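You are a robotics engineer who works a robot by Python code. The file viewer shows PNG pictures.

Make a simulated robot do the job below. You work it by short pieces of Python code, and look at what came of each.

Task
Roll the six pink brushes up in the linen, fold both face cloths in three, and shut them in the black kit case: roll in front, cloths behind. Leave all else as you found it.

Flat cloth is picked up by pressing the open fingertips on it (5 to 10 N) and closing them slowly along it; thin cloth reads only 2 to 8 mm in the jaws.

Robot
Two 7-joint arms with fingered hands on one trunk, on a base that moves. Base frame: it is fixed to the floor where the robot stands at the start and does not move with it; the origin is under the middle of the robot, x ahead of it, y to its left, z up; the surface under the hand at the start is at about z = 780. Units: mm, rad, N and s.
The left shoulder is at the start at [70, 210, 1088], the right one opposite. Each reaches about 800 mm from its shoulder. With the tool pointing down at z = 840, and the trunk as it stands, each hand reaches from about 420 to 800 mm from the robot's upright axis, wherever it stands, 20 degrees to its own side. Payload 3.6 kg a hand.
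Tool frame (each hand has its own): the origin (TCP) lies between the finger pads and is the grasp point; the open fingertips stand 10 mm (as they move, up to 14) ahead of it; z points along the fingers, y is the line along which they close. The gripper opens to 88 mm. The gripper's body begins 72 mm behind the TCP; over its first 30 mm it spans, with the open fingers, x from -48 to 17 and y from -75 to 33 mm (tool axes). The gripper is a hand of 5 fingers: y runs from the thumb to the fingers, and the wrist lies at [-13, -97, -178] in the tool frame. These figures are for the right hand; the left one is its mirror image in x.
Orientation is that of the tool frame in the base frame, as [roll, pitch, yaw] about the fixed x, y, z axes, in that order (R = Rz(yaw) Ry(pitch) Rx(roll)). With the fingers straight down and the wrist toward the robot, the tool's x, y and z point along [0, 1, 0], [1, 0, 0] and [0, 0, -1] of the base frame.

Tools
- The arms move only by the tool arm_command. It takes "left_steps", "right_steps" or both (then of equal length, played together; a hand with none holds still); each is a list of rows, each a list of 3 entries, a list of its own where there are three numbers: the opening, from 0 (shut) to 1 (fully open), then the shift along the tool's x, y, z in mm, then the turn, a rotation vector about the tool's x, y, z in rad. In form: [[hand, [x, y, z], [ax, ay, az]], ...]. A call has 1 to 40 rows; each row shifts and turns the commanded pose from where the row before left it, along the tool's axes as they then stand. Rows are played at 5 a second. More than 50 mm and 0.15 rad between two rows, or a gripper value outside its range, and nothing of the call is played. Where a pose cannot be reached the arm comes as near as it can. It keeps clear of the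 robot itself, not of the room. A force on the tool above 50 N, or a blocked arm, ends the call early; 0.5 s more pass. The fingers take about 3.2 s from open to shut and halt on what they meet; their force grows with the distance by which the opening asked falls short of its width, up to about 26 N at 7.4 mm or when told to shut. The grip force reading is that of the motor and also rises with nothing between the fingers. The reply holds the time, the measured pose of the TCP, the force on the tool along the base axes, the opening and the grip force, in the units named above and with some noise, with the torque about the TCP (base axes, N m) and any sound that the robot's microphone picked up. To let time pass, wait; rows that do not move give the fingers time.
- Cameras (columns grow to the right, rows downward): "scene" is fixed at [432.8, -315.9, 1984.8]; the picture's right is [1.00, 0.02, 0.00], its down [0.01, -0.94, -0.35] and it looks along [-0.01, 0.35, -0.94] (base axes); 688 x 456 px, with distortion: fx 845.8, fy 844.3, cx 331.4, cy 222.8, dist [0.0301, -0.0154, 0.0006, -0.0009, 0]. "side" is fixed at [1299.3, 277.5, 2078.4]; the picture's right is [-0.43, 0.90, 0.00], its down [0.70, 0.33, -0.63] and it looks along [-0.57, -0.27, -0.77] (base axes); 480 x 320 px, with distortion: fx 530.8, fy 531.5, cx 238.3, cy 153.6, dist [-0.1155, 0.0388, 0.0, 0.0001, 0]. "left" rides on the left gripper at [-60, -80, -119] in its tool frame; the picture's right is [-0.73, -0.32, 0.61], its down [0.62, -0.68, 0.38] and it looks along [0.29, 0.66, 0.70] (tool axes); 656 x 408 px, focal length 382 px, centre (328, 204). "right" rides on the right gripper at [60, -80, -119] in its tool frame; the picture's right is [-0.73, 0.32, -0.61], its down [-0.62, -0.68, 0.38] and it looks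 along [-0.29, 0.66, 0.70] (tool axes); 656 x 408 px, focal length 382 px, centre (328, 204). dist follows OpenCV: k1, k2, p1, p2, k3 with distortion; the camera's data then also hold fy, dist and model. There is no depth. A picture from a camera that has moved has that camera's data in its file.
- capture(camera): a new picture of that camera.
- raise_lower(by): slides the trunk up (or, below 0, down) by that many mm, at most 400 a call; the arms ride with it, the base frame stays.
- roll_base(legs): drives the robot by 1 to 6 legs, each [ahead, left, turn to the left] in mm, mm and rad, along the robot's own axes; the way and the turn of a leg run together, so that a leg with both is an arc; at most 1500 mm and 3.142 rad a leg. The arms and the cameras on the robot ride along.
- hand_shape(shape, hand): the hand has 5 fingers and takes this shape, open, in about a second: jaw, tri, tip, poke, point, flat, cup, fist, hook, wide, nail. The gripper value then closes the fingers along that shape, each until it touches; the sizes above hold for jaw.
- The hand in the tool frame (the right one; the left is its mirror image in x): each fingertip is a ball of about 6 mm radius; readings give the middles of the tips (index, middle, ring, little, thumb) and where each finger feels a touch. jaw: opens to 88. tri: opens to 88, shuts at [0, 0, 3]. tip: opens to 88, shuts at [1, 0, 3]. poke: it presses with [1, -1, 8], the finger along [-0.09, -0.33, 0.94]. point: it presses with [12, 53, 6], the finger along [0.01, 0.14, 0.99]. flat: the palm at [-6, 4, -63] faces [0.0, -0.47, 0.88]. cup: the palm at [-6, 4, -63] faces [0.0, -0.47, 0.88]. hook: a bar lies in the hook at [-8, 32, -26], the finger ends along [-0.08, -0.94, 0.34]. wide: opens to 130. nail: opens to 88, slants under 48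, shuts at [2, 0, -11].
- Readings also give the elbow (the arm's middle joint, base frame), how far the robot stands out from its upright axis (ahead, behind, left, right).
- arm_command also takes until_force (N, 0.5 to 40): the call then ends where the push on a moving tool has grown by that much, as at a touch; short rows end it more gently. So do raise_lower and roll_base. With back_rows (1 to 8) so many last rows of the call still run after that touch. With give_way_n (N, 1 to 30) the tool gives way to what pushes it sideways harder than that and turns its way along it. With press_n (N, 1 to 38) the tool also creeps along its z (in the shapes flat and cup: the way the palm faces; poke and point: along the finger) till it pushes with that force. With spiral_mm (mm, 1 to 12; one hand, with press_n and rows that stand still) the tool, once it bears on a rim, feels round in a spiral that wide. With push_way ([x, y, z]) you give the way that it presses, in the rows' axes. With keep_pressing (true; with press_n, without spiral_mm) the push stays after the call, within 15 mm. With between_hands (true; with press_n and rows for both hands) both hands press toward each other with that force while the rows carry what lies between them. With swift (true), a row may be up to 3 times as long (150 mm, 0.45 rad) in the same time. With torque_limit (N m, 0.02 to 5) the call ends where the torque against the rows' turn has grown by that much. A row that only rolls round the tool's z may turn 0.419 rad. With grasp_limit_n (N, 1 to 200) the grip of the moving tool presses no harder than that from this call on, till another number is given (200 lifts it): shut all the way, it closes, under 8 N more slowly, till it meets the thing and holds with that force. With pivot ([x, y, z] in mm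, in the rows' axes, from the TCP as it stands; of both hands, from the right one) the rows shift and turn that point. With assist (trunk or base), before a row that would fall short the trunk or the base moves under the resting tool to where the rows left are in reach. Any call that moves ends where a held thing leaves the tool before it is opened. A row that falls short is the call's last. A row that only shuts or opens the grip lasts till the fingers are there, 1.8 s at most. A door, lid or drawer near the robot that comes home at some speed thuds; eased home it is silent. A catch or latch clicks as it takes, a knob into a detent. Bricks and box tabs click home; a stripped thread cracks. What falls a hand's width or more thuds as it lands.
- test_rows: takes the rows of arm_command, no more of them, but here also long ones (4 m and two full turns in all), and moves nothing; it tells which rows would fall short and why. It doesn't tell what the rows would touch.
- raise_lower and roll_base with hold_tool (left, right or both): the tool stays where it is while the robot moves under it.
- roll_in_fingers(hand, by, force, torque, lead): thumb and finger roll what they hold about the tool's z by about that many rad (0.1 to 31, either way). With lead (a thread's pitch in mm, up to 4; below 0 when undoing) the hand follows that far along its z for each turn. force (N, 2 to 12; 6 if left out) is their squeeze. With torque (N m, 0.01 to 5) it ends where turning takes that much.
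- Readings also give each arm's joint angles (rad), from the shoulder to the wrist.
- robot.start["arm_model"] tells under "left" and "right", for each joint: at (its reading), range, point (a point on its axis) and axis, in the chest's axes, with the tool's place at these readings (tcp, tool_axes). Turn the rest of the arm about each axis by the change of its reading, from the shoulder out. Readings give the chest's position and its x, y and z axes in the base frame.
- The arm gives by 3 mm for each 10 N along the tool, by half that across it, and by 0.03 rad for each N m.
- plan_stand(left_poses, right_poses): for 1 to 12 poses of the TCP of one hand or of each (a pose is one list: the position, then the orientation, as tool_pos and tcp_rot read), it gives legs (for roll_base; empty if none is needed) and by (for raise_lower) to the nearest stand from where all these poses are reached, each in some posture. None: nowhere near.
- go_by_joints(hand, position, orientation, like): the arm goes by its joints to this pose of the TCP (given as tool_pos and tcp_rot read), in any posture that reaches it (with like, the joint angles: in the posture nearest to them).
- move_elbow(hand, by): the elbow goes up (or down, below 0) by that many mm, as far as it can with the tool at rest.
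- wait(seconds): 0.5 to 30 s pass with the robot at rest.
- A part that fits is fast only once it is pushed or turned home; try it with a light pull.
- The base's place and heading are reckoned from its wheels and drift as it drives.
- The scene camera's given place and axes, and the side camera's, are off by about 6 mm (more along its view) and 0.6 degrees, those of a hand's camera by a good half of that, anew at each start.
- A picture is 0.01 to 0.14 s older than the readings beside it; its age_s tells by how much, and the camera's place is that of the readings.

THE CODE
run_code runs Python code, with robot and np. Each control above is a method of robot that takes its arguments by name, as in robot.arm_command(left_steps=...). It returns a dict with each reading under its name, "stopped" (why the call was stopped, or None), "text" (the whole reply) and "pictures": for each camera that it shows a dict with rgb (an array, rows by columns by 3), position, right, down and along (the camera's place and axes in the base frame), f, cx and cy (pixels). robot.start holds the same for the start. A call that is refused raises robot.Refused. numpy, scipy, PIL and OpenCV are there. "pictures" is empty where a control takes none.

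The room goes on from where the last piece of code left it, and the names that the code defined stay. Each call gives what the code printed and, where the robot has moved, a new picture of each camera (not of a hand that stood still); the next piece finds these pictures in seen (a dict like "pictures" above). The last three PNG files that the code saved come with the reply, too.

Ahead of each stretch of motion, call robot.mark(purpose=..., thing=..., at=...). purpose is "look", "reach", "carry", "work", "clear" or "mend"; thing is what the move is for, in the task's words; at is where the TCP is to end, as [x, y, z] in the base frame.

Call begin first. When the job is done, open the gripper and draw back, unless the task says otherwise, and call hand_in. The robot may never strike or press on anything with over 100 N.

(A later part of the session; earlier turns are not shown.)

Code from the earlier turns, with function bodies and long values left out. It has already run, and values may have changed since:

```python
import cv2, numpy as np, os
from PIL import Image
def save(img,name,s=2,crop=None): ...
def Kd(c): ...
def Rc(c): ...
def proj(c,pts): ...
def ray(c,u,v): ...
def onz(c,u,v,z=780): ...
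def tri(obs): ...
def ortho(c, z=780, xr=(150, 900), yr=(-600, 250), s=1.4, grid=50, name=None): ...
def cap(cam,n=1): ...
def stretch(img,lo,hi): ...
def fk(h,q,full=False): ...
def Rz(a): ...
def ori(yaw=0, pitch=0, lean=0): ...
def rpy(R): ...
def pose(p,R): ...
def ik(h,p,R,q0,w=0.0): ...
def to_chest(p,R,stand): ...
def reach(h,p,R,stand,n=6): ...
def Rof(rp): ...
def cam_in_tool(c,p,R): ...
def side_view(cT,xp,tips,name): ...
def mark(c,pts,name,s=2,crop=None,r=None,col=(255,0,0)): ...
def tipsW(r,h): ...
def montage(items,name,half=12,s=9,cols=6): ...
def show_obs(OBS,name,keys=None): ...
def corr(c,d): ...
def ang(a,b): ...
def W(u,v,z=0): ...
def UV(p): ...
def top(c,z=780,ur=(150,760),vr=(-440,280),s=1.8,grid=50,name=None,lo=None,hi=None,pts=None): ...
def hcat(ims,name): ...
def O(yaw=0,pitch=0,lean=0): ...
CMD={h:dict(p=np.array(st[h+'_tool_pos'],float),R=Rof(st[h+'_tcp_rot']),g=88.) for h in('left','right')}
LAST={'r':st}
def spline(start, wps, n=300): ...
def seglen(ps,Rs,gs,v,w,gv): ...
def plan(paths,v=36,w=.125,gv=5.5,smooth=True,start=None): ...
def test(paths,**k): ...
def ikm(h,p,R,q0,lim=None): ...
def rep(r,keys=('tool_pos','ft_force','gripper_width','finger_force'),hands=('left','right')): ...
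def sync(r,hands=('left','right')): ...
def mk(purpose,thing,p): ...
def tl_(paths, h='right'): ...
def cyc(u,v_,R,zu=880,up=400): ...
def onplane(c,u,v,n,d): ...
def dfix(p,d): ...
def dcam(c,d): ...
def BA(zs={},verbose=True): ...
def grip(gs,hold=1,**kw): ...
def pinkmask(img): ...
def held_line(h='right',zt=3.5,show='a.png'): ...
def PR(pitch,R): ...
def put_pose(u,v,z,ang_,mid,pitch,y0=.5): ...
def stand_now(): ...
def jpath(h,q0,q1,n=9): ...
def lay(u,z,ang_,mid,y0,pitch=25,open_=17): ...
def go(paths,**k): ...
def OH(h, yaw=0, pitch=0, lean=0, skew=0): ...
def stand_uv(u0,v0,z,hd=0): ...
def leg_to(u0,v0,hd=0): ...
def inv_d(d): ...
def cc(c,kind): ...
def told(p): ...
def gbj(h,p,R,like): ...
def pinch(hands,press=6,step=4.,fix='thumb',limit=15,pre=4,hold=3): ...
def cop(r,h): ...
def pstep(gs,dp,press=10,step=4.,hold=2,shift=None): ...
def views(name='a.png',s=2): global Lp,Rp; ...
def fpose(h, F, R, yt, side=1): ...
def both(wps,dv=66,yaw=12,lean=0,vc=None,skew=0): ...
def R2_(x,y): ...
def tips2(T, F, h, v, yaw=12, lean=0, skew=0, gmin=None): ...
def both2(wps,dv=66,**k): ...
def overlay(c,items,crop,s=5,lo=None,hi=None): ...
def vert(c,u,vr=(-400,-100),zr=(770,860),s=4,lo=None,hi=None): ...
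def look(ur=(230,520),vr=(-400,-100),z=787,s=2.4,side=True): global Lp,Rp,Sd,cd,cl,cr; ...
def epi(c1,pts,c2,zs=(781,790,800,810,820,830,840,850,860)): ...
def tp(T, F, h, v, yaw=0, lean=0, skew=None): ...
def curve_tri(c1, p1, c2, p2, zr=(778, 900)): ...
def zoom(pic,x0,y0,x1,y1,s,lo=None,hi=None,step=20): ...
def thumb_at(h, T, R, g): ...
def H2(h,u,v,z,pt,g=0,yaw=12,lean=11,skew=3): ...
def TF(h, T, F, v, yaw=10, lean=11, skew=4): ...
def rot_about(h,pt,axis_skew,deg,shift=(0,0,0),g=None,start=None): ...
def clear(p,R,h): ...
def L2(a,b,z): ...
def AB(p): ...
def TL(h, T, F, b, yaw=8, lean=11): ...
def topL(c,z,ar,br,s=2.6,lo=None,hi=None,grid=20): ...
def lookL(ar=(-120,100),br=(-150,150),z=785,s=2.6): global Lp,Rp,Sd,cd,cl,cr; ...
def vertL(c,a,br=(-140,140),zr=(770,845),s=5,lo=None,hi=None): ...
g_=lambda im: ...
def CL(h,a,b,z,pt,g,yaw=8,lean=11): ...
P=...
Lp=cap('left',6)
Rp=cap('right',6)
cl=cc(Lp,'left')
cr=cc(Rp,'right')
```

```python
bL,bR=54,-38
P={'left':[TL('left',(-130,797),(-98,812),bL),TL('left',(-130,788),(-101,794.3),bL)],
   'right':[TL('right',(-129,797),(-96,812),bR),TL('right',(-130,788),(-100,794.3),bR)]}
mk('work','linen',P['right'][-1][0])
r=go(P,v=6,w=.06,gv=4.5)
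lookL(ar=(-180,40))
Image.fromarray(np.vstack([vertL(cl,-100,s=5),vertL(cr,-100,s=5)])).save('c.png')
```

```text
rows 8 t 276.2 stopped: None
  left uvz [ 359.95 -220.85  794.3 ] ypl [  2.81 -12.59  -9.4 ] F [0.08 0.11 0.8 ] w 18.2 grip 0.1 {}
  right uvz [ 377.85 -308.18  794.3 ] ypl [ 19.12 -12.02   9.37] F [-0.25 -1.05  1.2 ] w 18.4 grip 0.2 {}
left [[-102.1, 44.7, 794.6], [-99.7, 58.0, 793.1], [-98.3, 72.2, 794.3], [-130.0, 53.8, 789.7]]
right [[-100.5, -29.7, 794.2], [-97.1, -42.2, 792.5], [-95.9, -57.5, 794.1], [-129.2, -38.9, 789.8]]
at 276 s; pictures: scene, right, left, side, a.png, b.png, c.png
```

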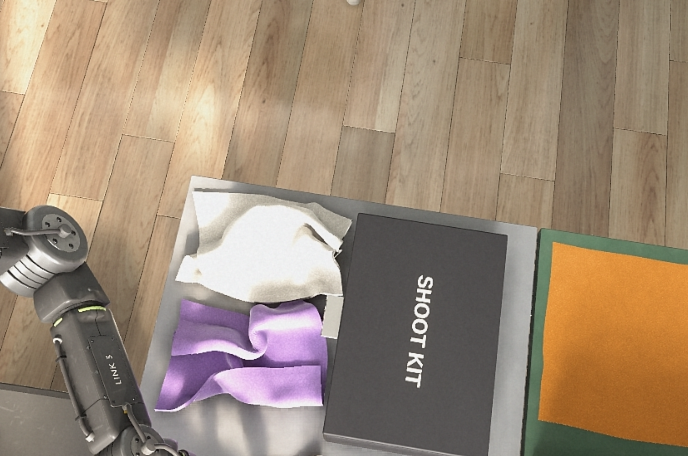

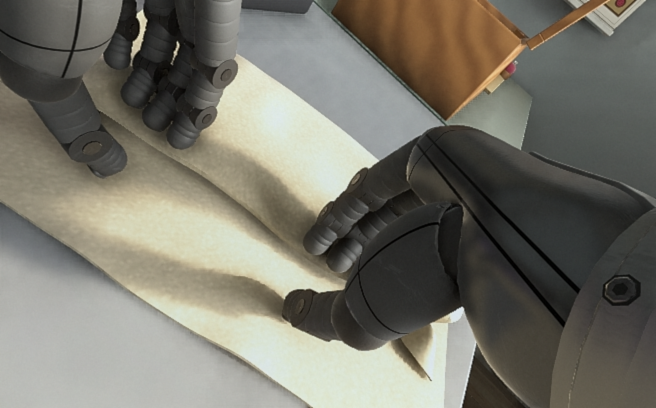

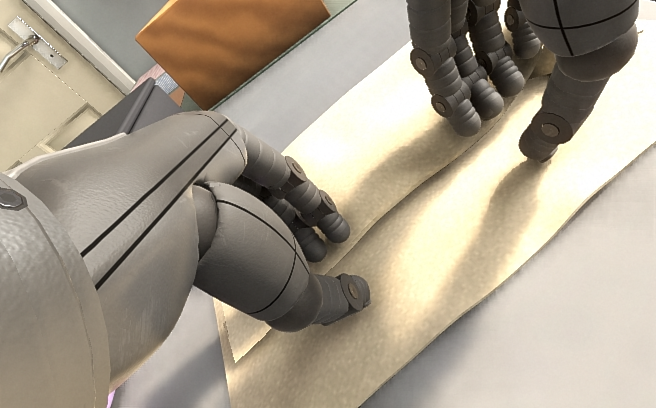

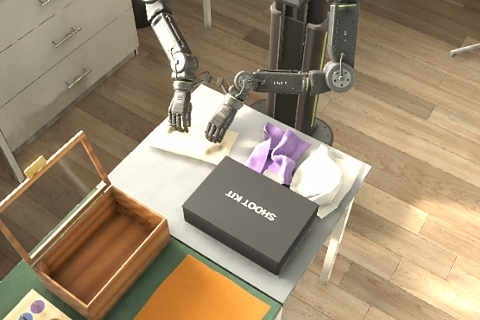

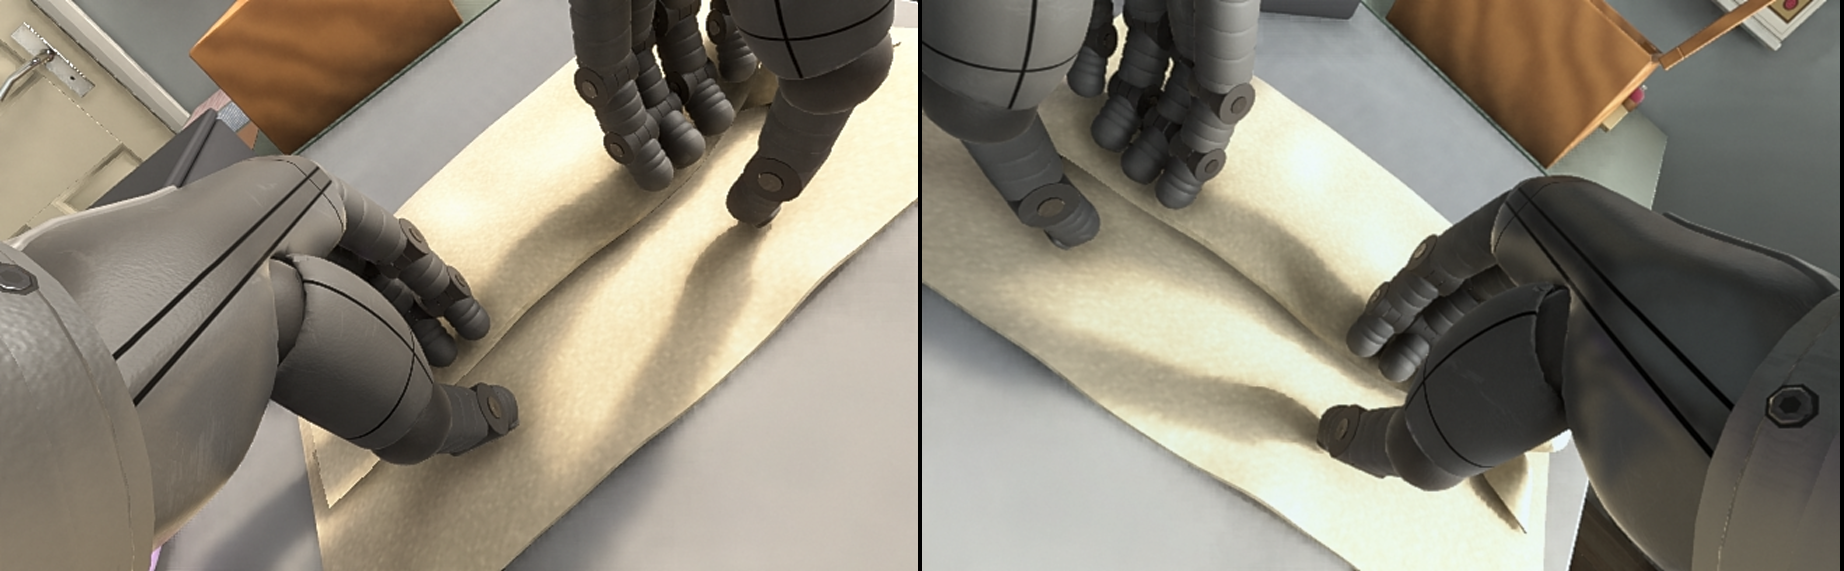

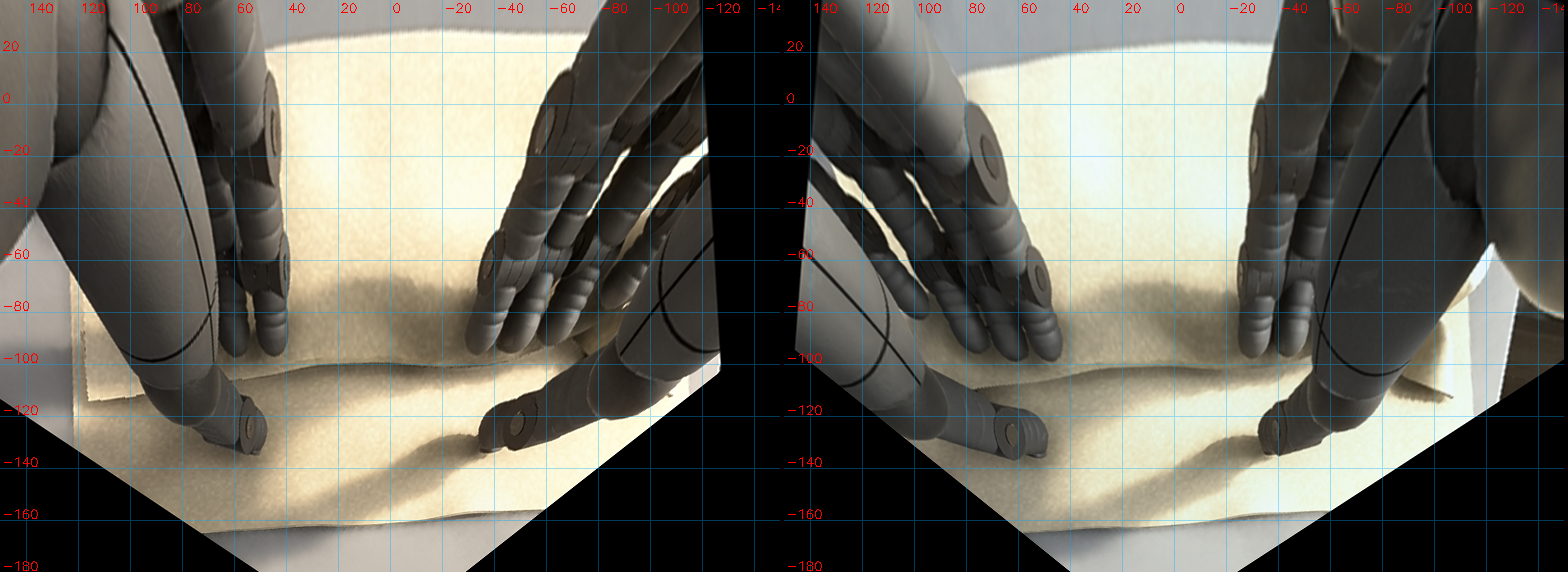

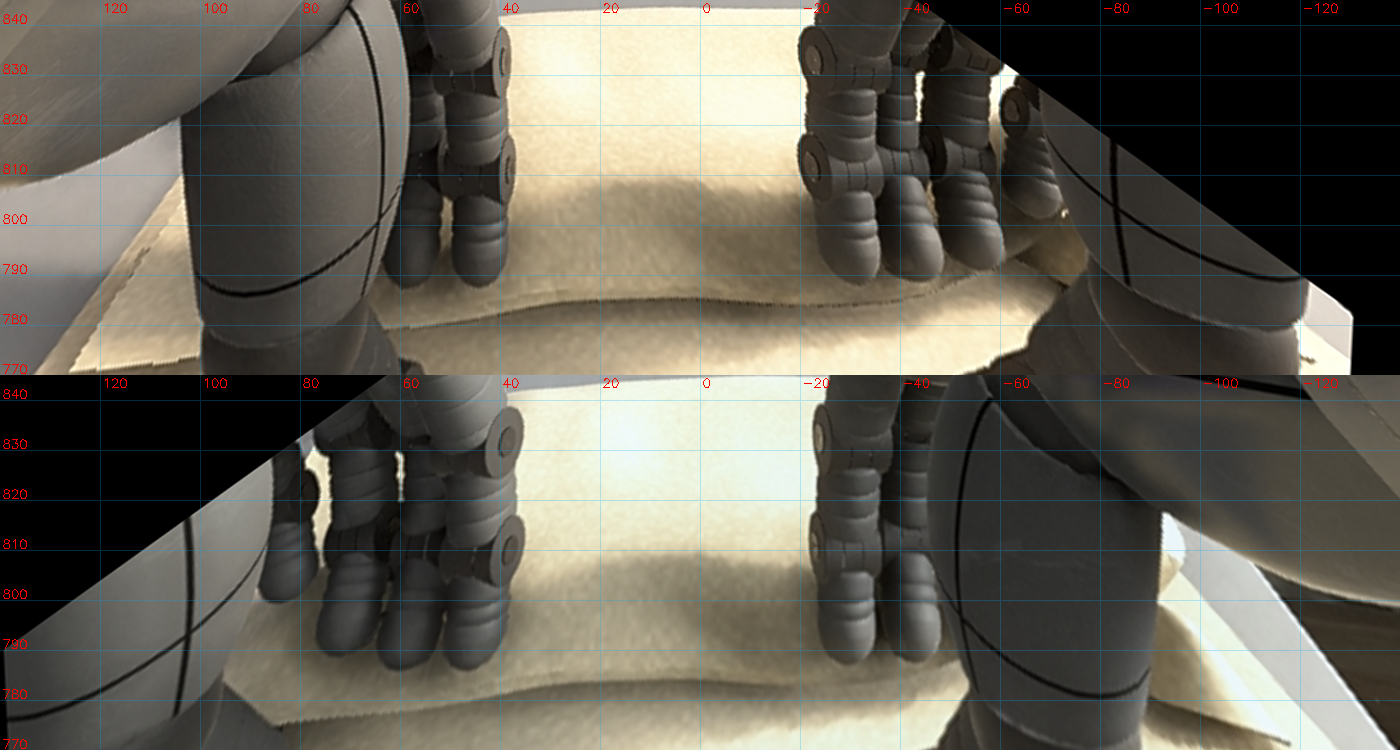

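```python
P={'left':[TL('left',(-130,787.8),(a,793.6),bL) for a in(-98,-85,-72,-60)],
   'right':[TL('right',(-130,787.8),(a,793.6),bR) for a in(-97,-84,-70,-57)]}
mk('work','linen',P['right'][-1][0])
try: r=go(P,v=6,w=.06,gv=3.5,press_n=4)
except RuntimeError as e: print(e)
lookL(ar=(-180,60))
```

```text
rows 13 t 279.6 stopped: None
  left uvz [ 379.98 -220.26  794.1 ] ypl [  2.98  -4.99 -10.41] F [-0.31 -0.65  3.1 ] w 55.7 grip 4.1 {}
  right uvz [ 398.6 -300.1  793.8] ypl [19.22 -4.48 10.58] F [-1.61 -0.74  4.1 ] w 60.5 grip 4.9 {}
left [[-68.2, 40.0, 794.2], [-59.3, 52.3, 792.6], [-61.1, 66.1, 792.0], [-129.4, 53.6, 788.4]]
right [[-62.2, -23.3, 793.7], [-54.7, -35.0, 792.3], [-56.4, -50.2, 792.7], [-128.8, -36.5, 788.1]]
at 280 s; pictures: scene, right, left, side, a.png, b.png, c.png
```

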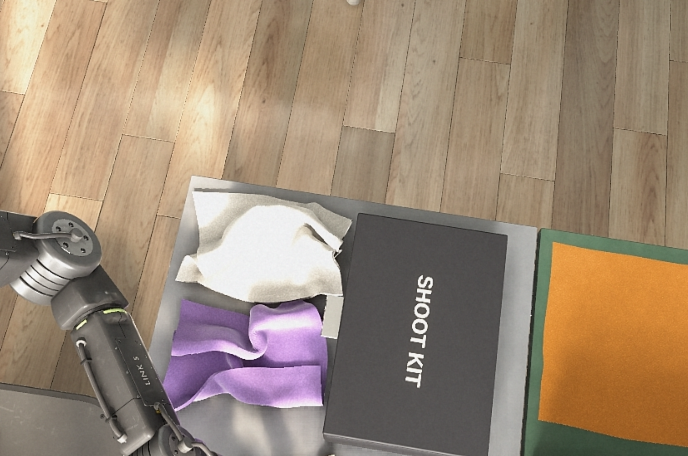

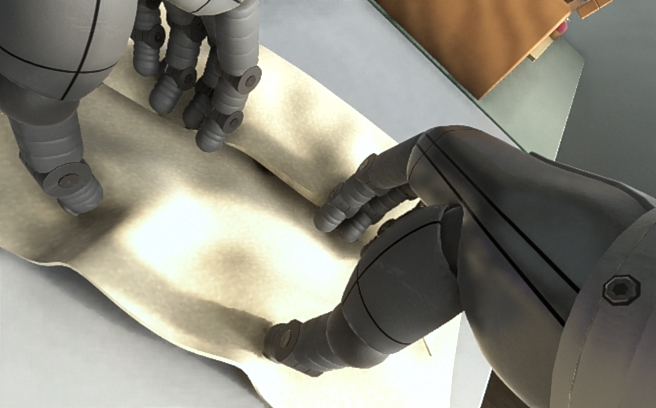

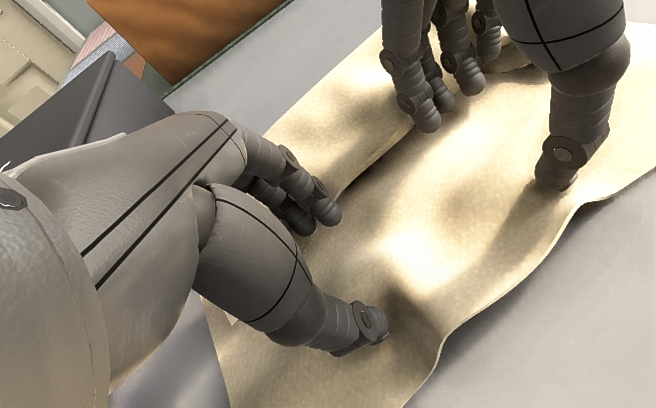

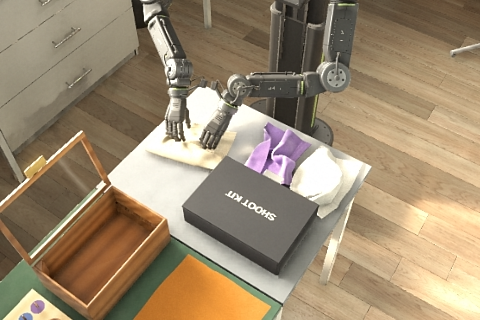

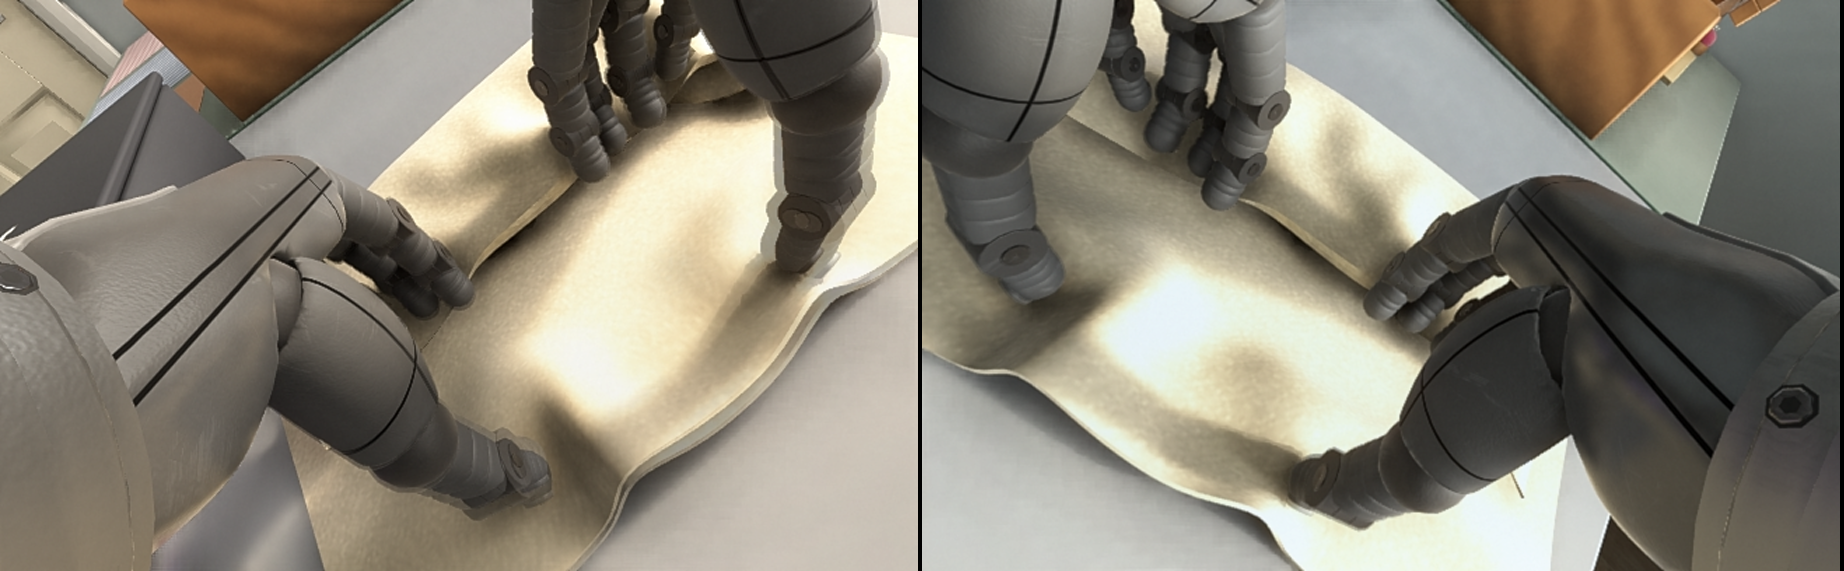

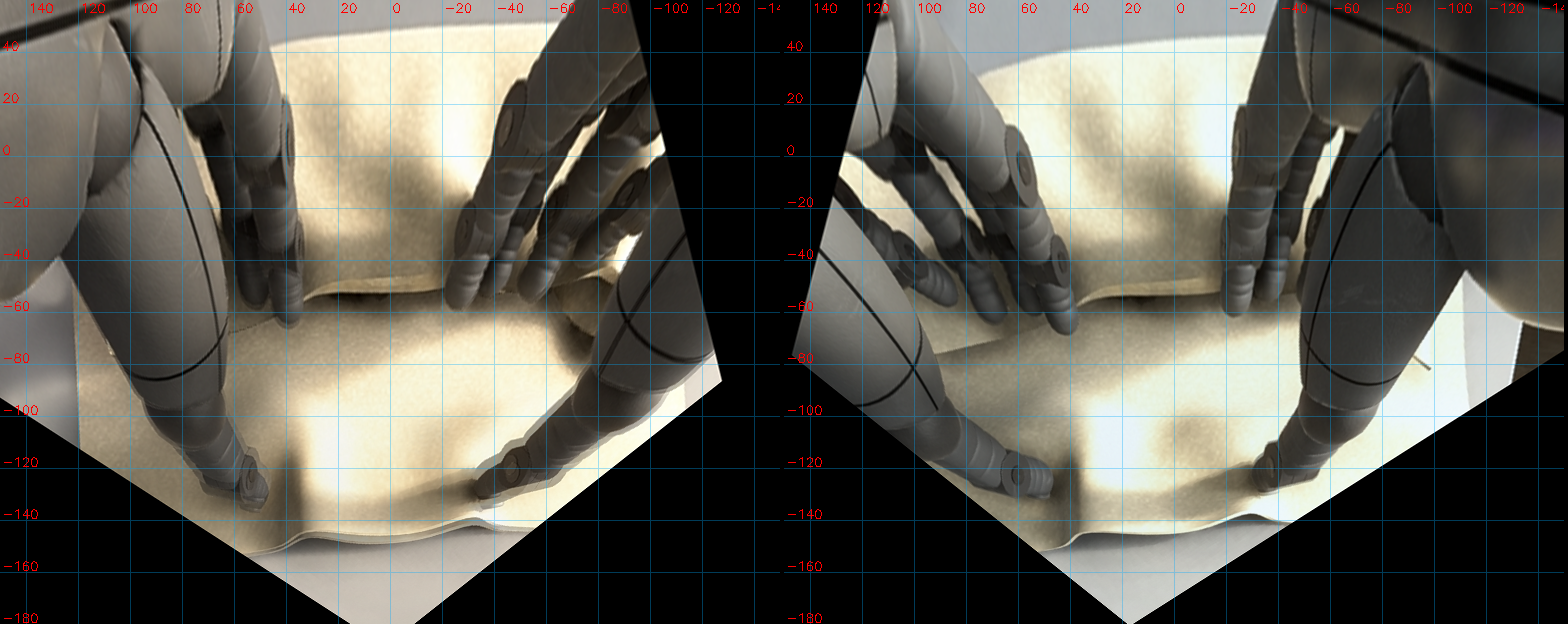

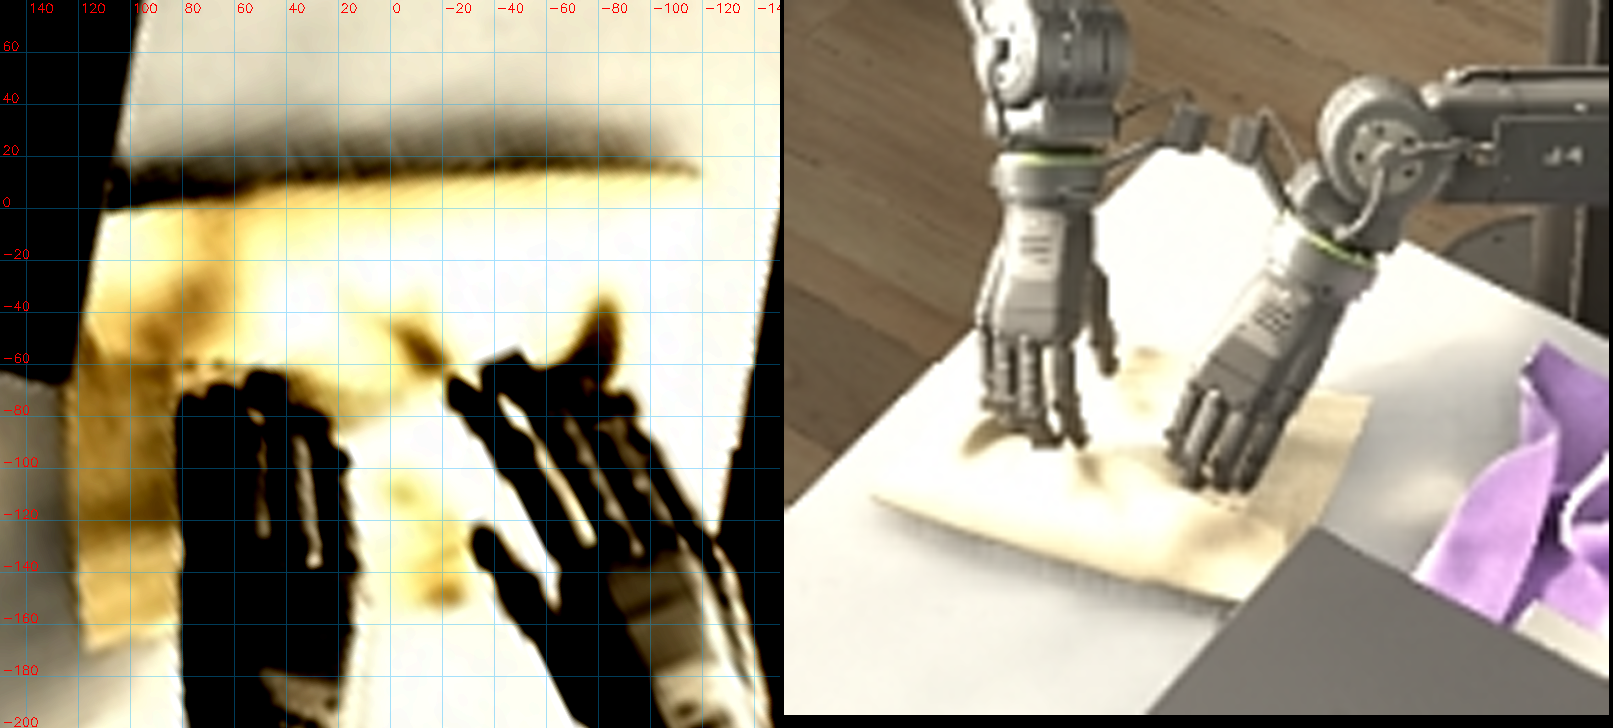

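```python
sync(LAST['r'])
P={'left':[TL('left',(-130,788.6),(a,793.8),bL) for a in(-58,-45,-31)],
   'right':[TL('right',(-129.5,788.4),(a,793.6),bR+1) for a in(-55,-43,-30)]}
try: r=go(P,v=6,w=.06,gv=3.2,press_n=6.5)
except RuntimeError as e: print(e)
lookL(ar=(-180,80))
```

```text
rows 10 t 282.9 stopped: None
  left uvz [ 396.87 -219.    790.  ] ypl [  2.99  -3.13 -10.5 ] F [-2.35  0.16  8.  ] w 85.3 grip 0.0 {'left_touch': [None, None, None, None, [0.8, -51.9, 6.9]]}
  right uvz [ 410.93 -294.57  790.1 ] ypl [19.18 -2.91 10.38] F [-1.85 -1.18  2.  ] w 81.7 grip 0.2 {}
left [[-31.8, 35.9, 791.0], [-29.8, 48.1, 786.6], [-25.1, 62.0, 788.8], [-130.6, 53.9, 786.1]]
right [[-31.6, -17.4, 790.2], [-29.7, -31.9, 788.1], [-25.6, -45.0, 788.0], [-131.1, -36.9, 785.6]]
at 284 s; pictures: scene, right, left, side, a.png, b.png, c.png
```

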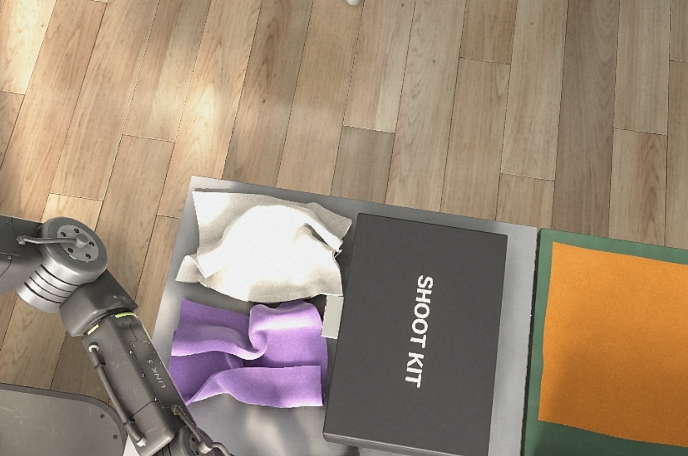

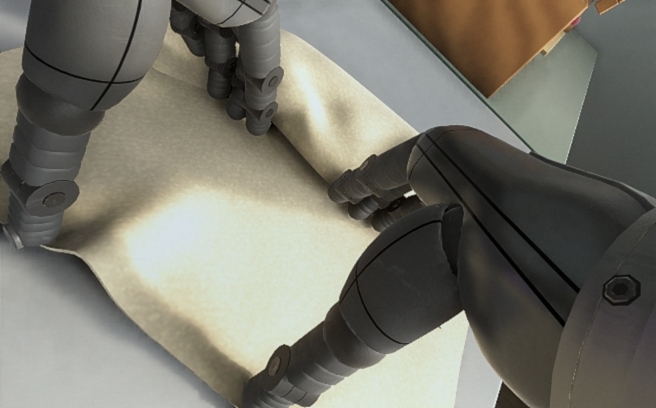

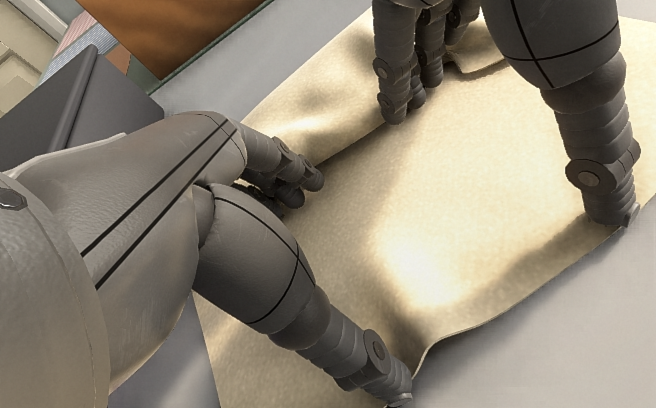

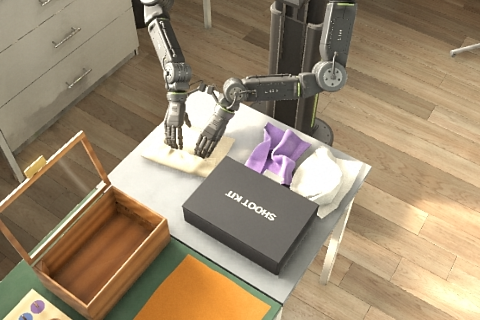

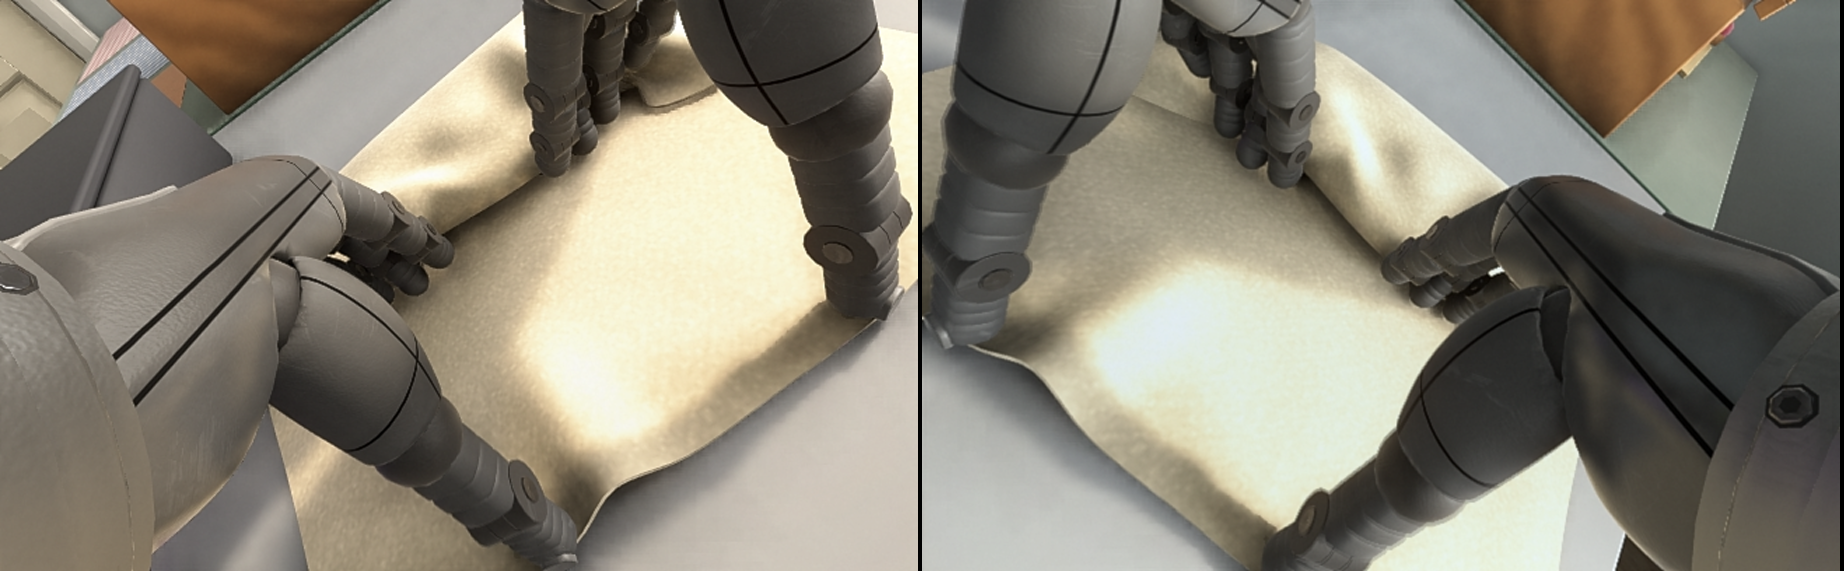

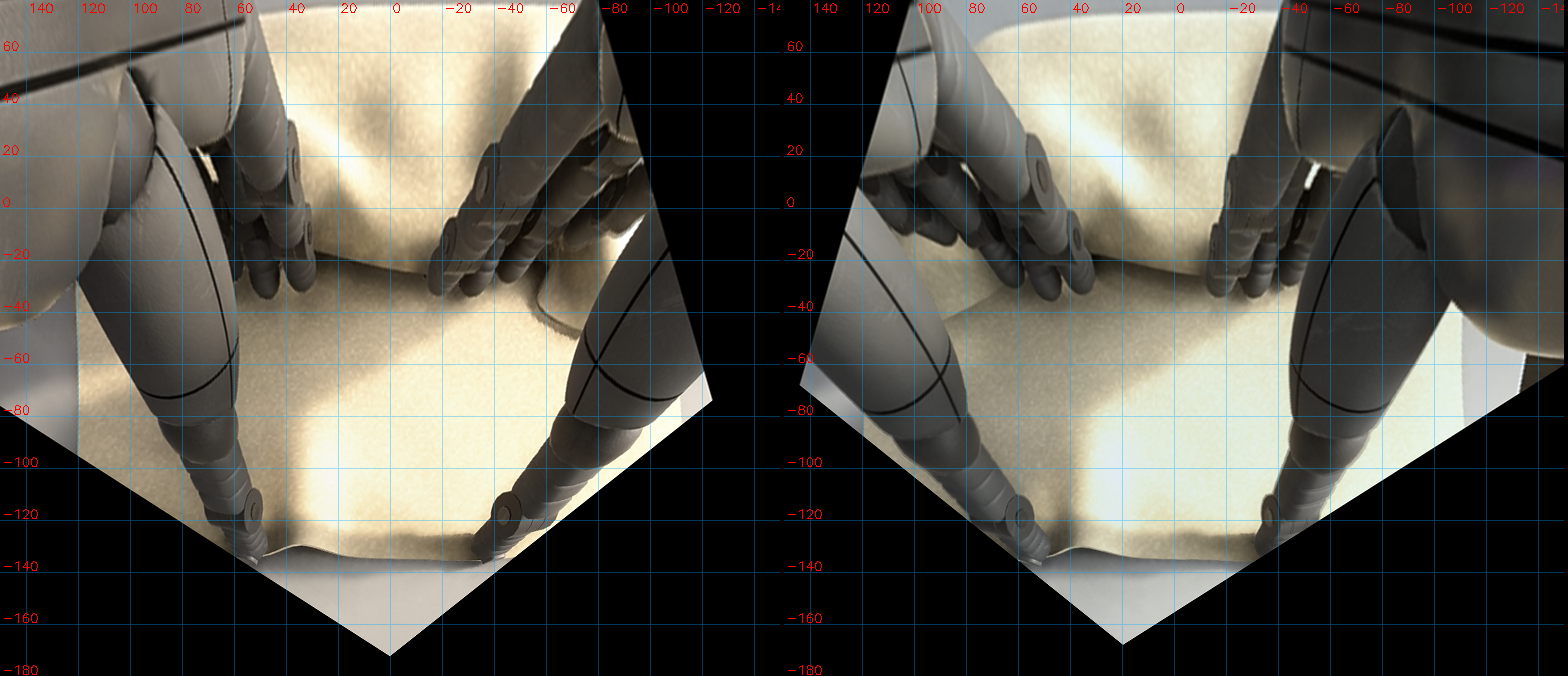

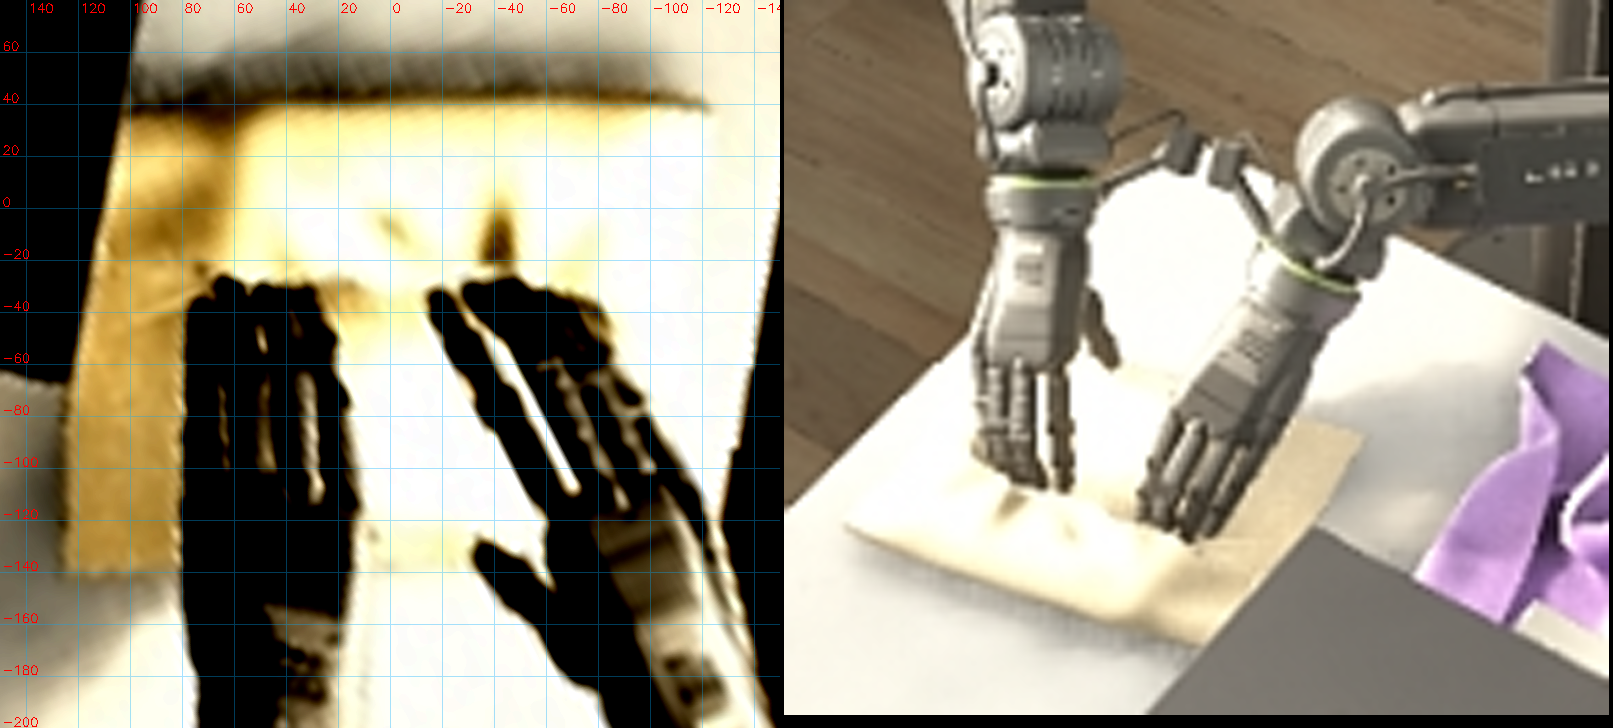

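```python
sync(LAST['r'])
P={'left':[TL('left',(-132,800),(-37,808),bL),CL('left',-70,68,838,-12,84,12,2)],
   'right':[TL('right',(-132,800),(-37,808),bR-3),CL('right',-70,-68,838,-12,84,12,2)]}
mk('reach','linen',P['right'][-1][0])
r=go(P,v=20,w=.1)
r=robot.hand_shape(shape='flat',hand='left');r=robot.hand_shape(shape='flat',hand='right');rep(r);sync(r)
print(r['left_fingertips'],r['right_fingertips'])
lookL(ar=(-180,80))
```

```text
rows 4 t 285.5 stopped: None
  left uvz [ 403.38 -197.13  835.1 ] ypl [ -1.51 -11.32   0.7 ] F [ 0.13 -0.18  0.3 ] w 83.7 grip 0.1 {}
  right uvz [ 428.73 -330.67  837.2 ] ypl [ 23.21 -11.72  -0.29] F [-0.72 -1.32 -0.5 ] w 84.2 grip 0.1 {}
  !! left off by 3.1
t 287.3 stopped: None
  left uvz [ 403.48 -197.12  834.9 ] ypl [ -1.42 -11.32   0.82] F [-0.07 -0.21 -0.1 ] w 80.5 grip 0.1 {}
  right uvz [ 428.47 -330.31  836.6 ] ypl [ 23.07 -11.72  -0.18] F [-0.55 -1.09 -0.2 ] w 80.5 grip 0.0 {}
[[-10.0, 81.2, -20.8], [8.1, 88.5, -15.6], [26.9, 81.6, -19.9], [45.9, 61.8, -29.3], [-33.9, 47.4, -38.8]] [[9.7, 76.6, -17.2], [-8.5, 85.6, -12.0], [-27.2, 78.9, -18.2], [-43.8, 59.7, -26.8], [40.1, 42.4, -37.2]]
left [[2.6, 41.0, 871.1], [14.5, 57.0, 867.7], [11.0, 76.9, 870.8], [-38.3, 25.3, 881.8]]
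right [[-1.9, -43.7, 869.0], [11.5, -59.5, 865.8], [7.8, -79.4, 870.5], [-45.0, -21.8, 881.5]]
at 287 s; pictures: scene, right, left, side, a.png, b.png, c.png
```

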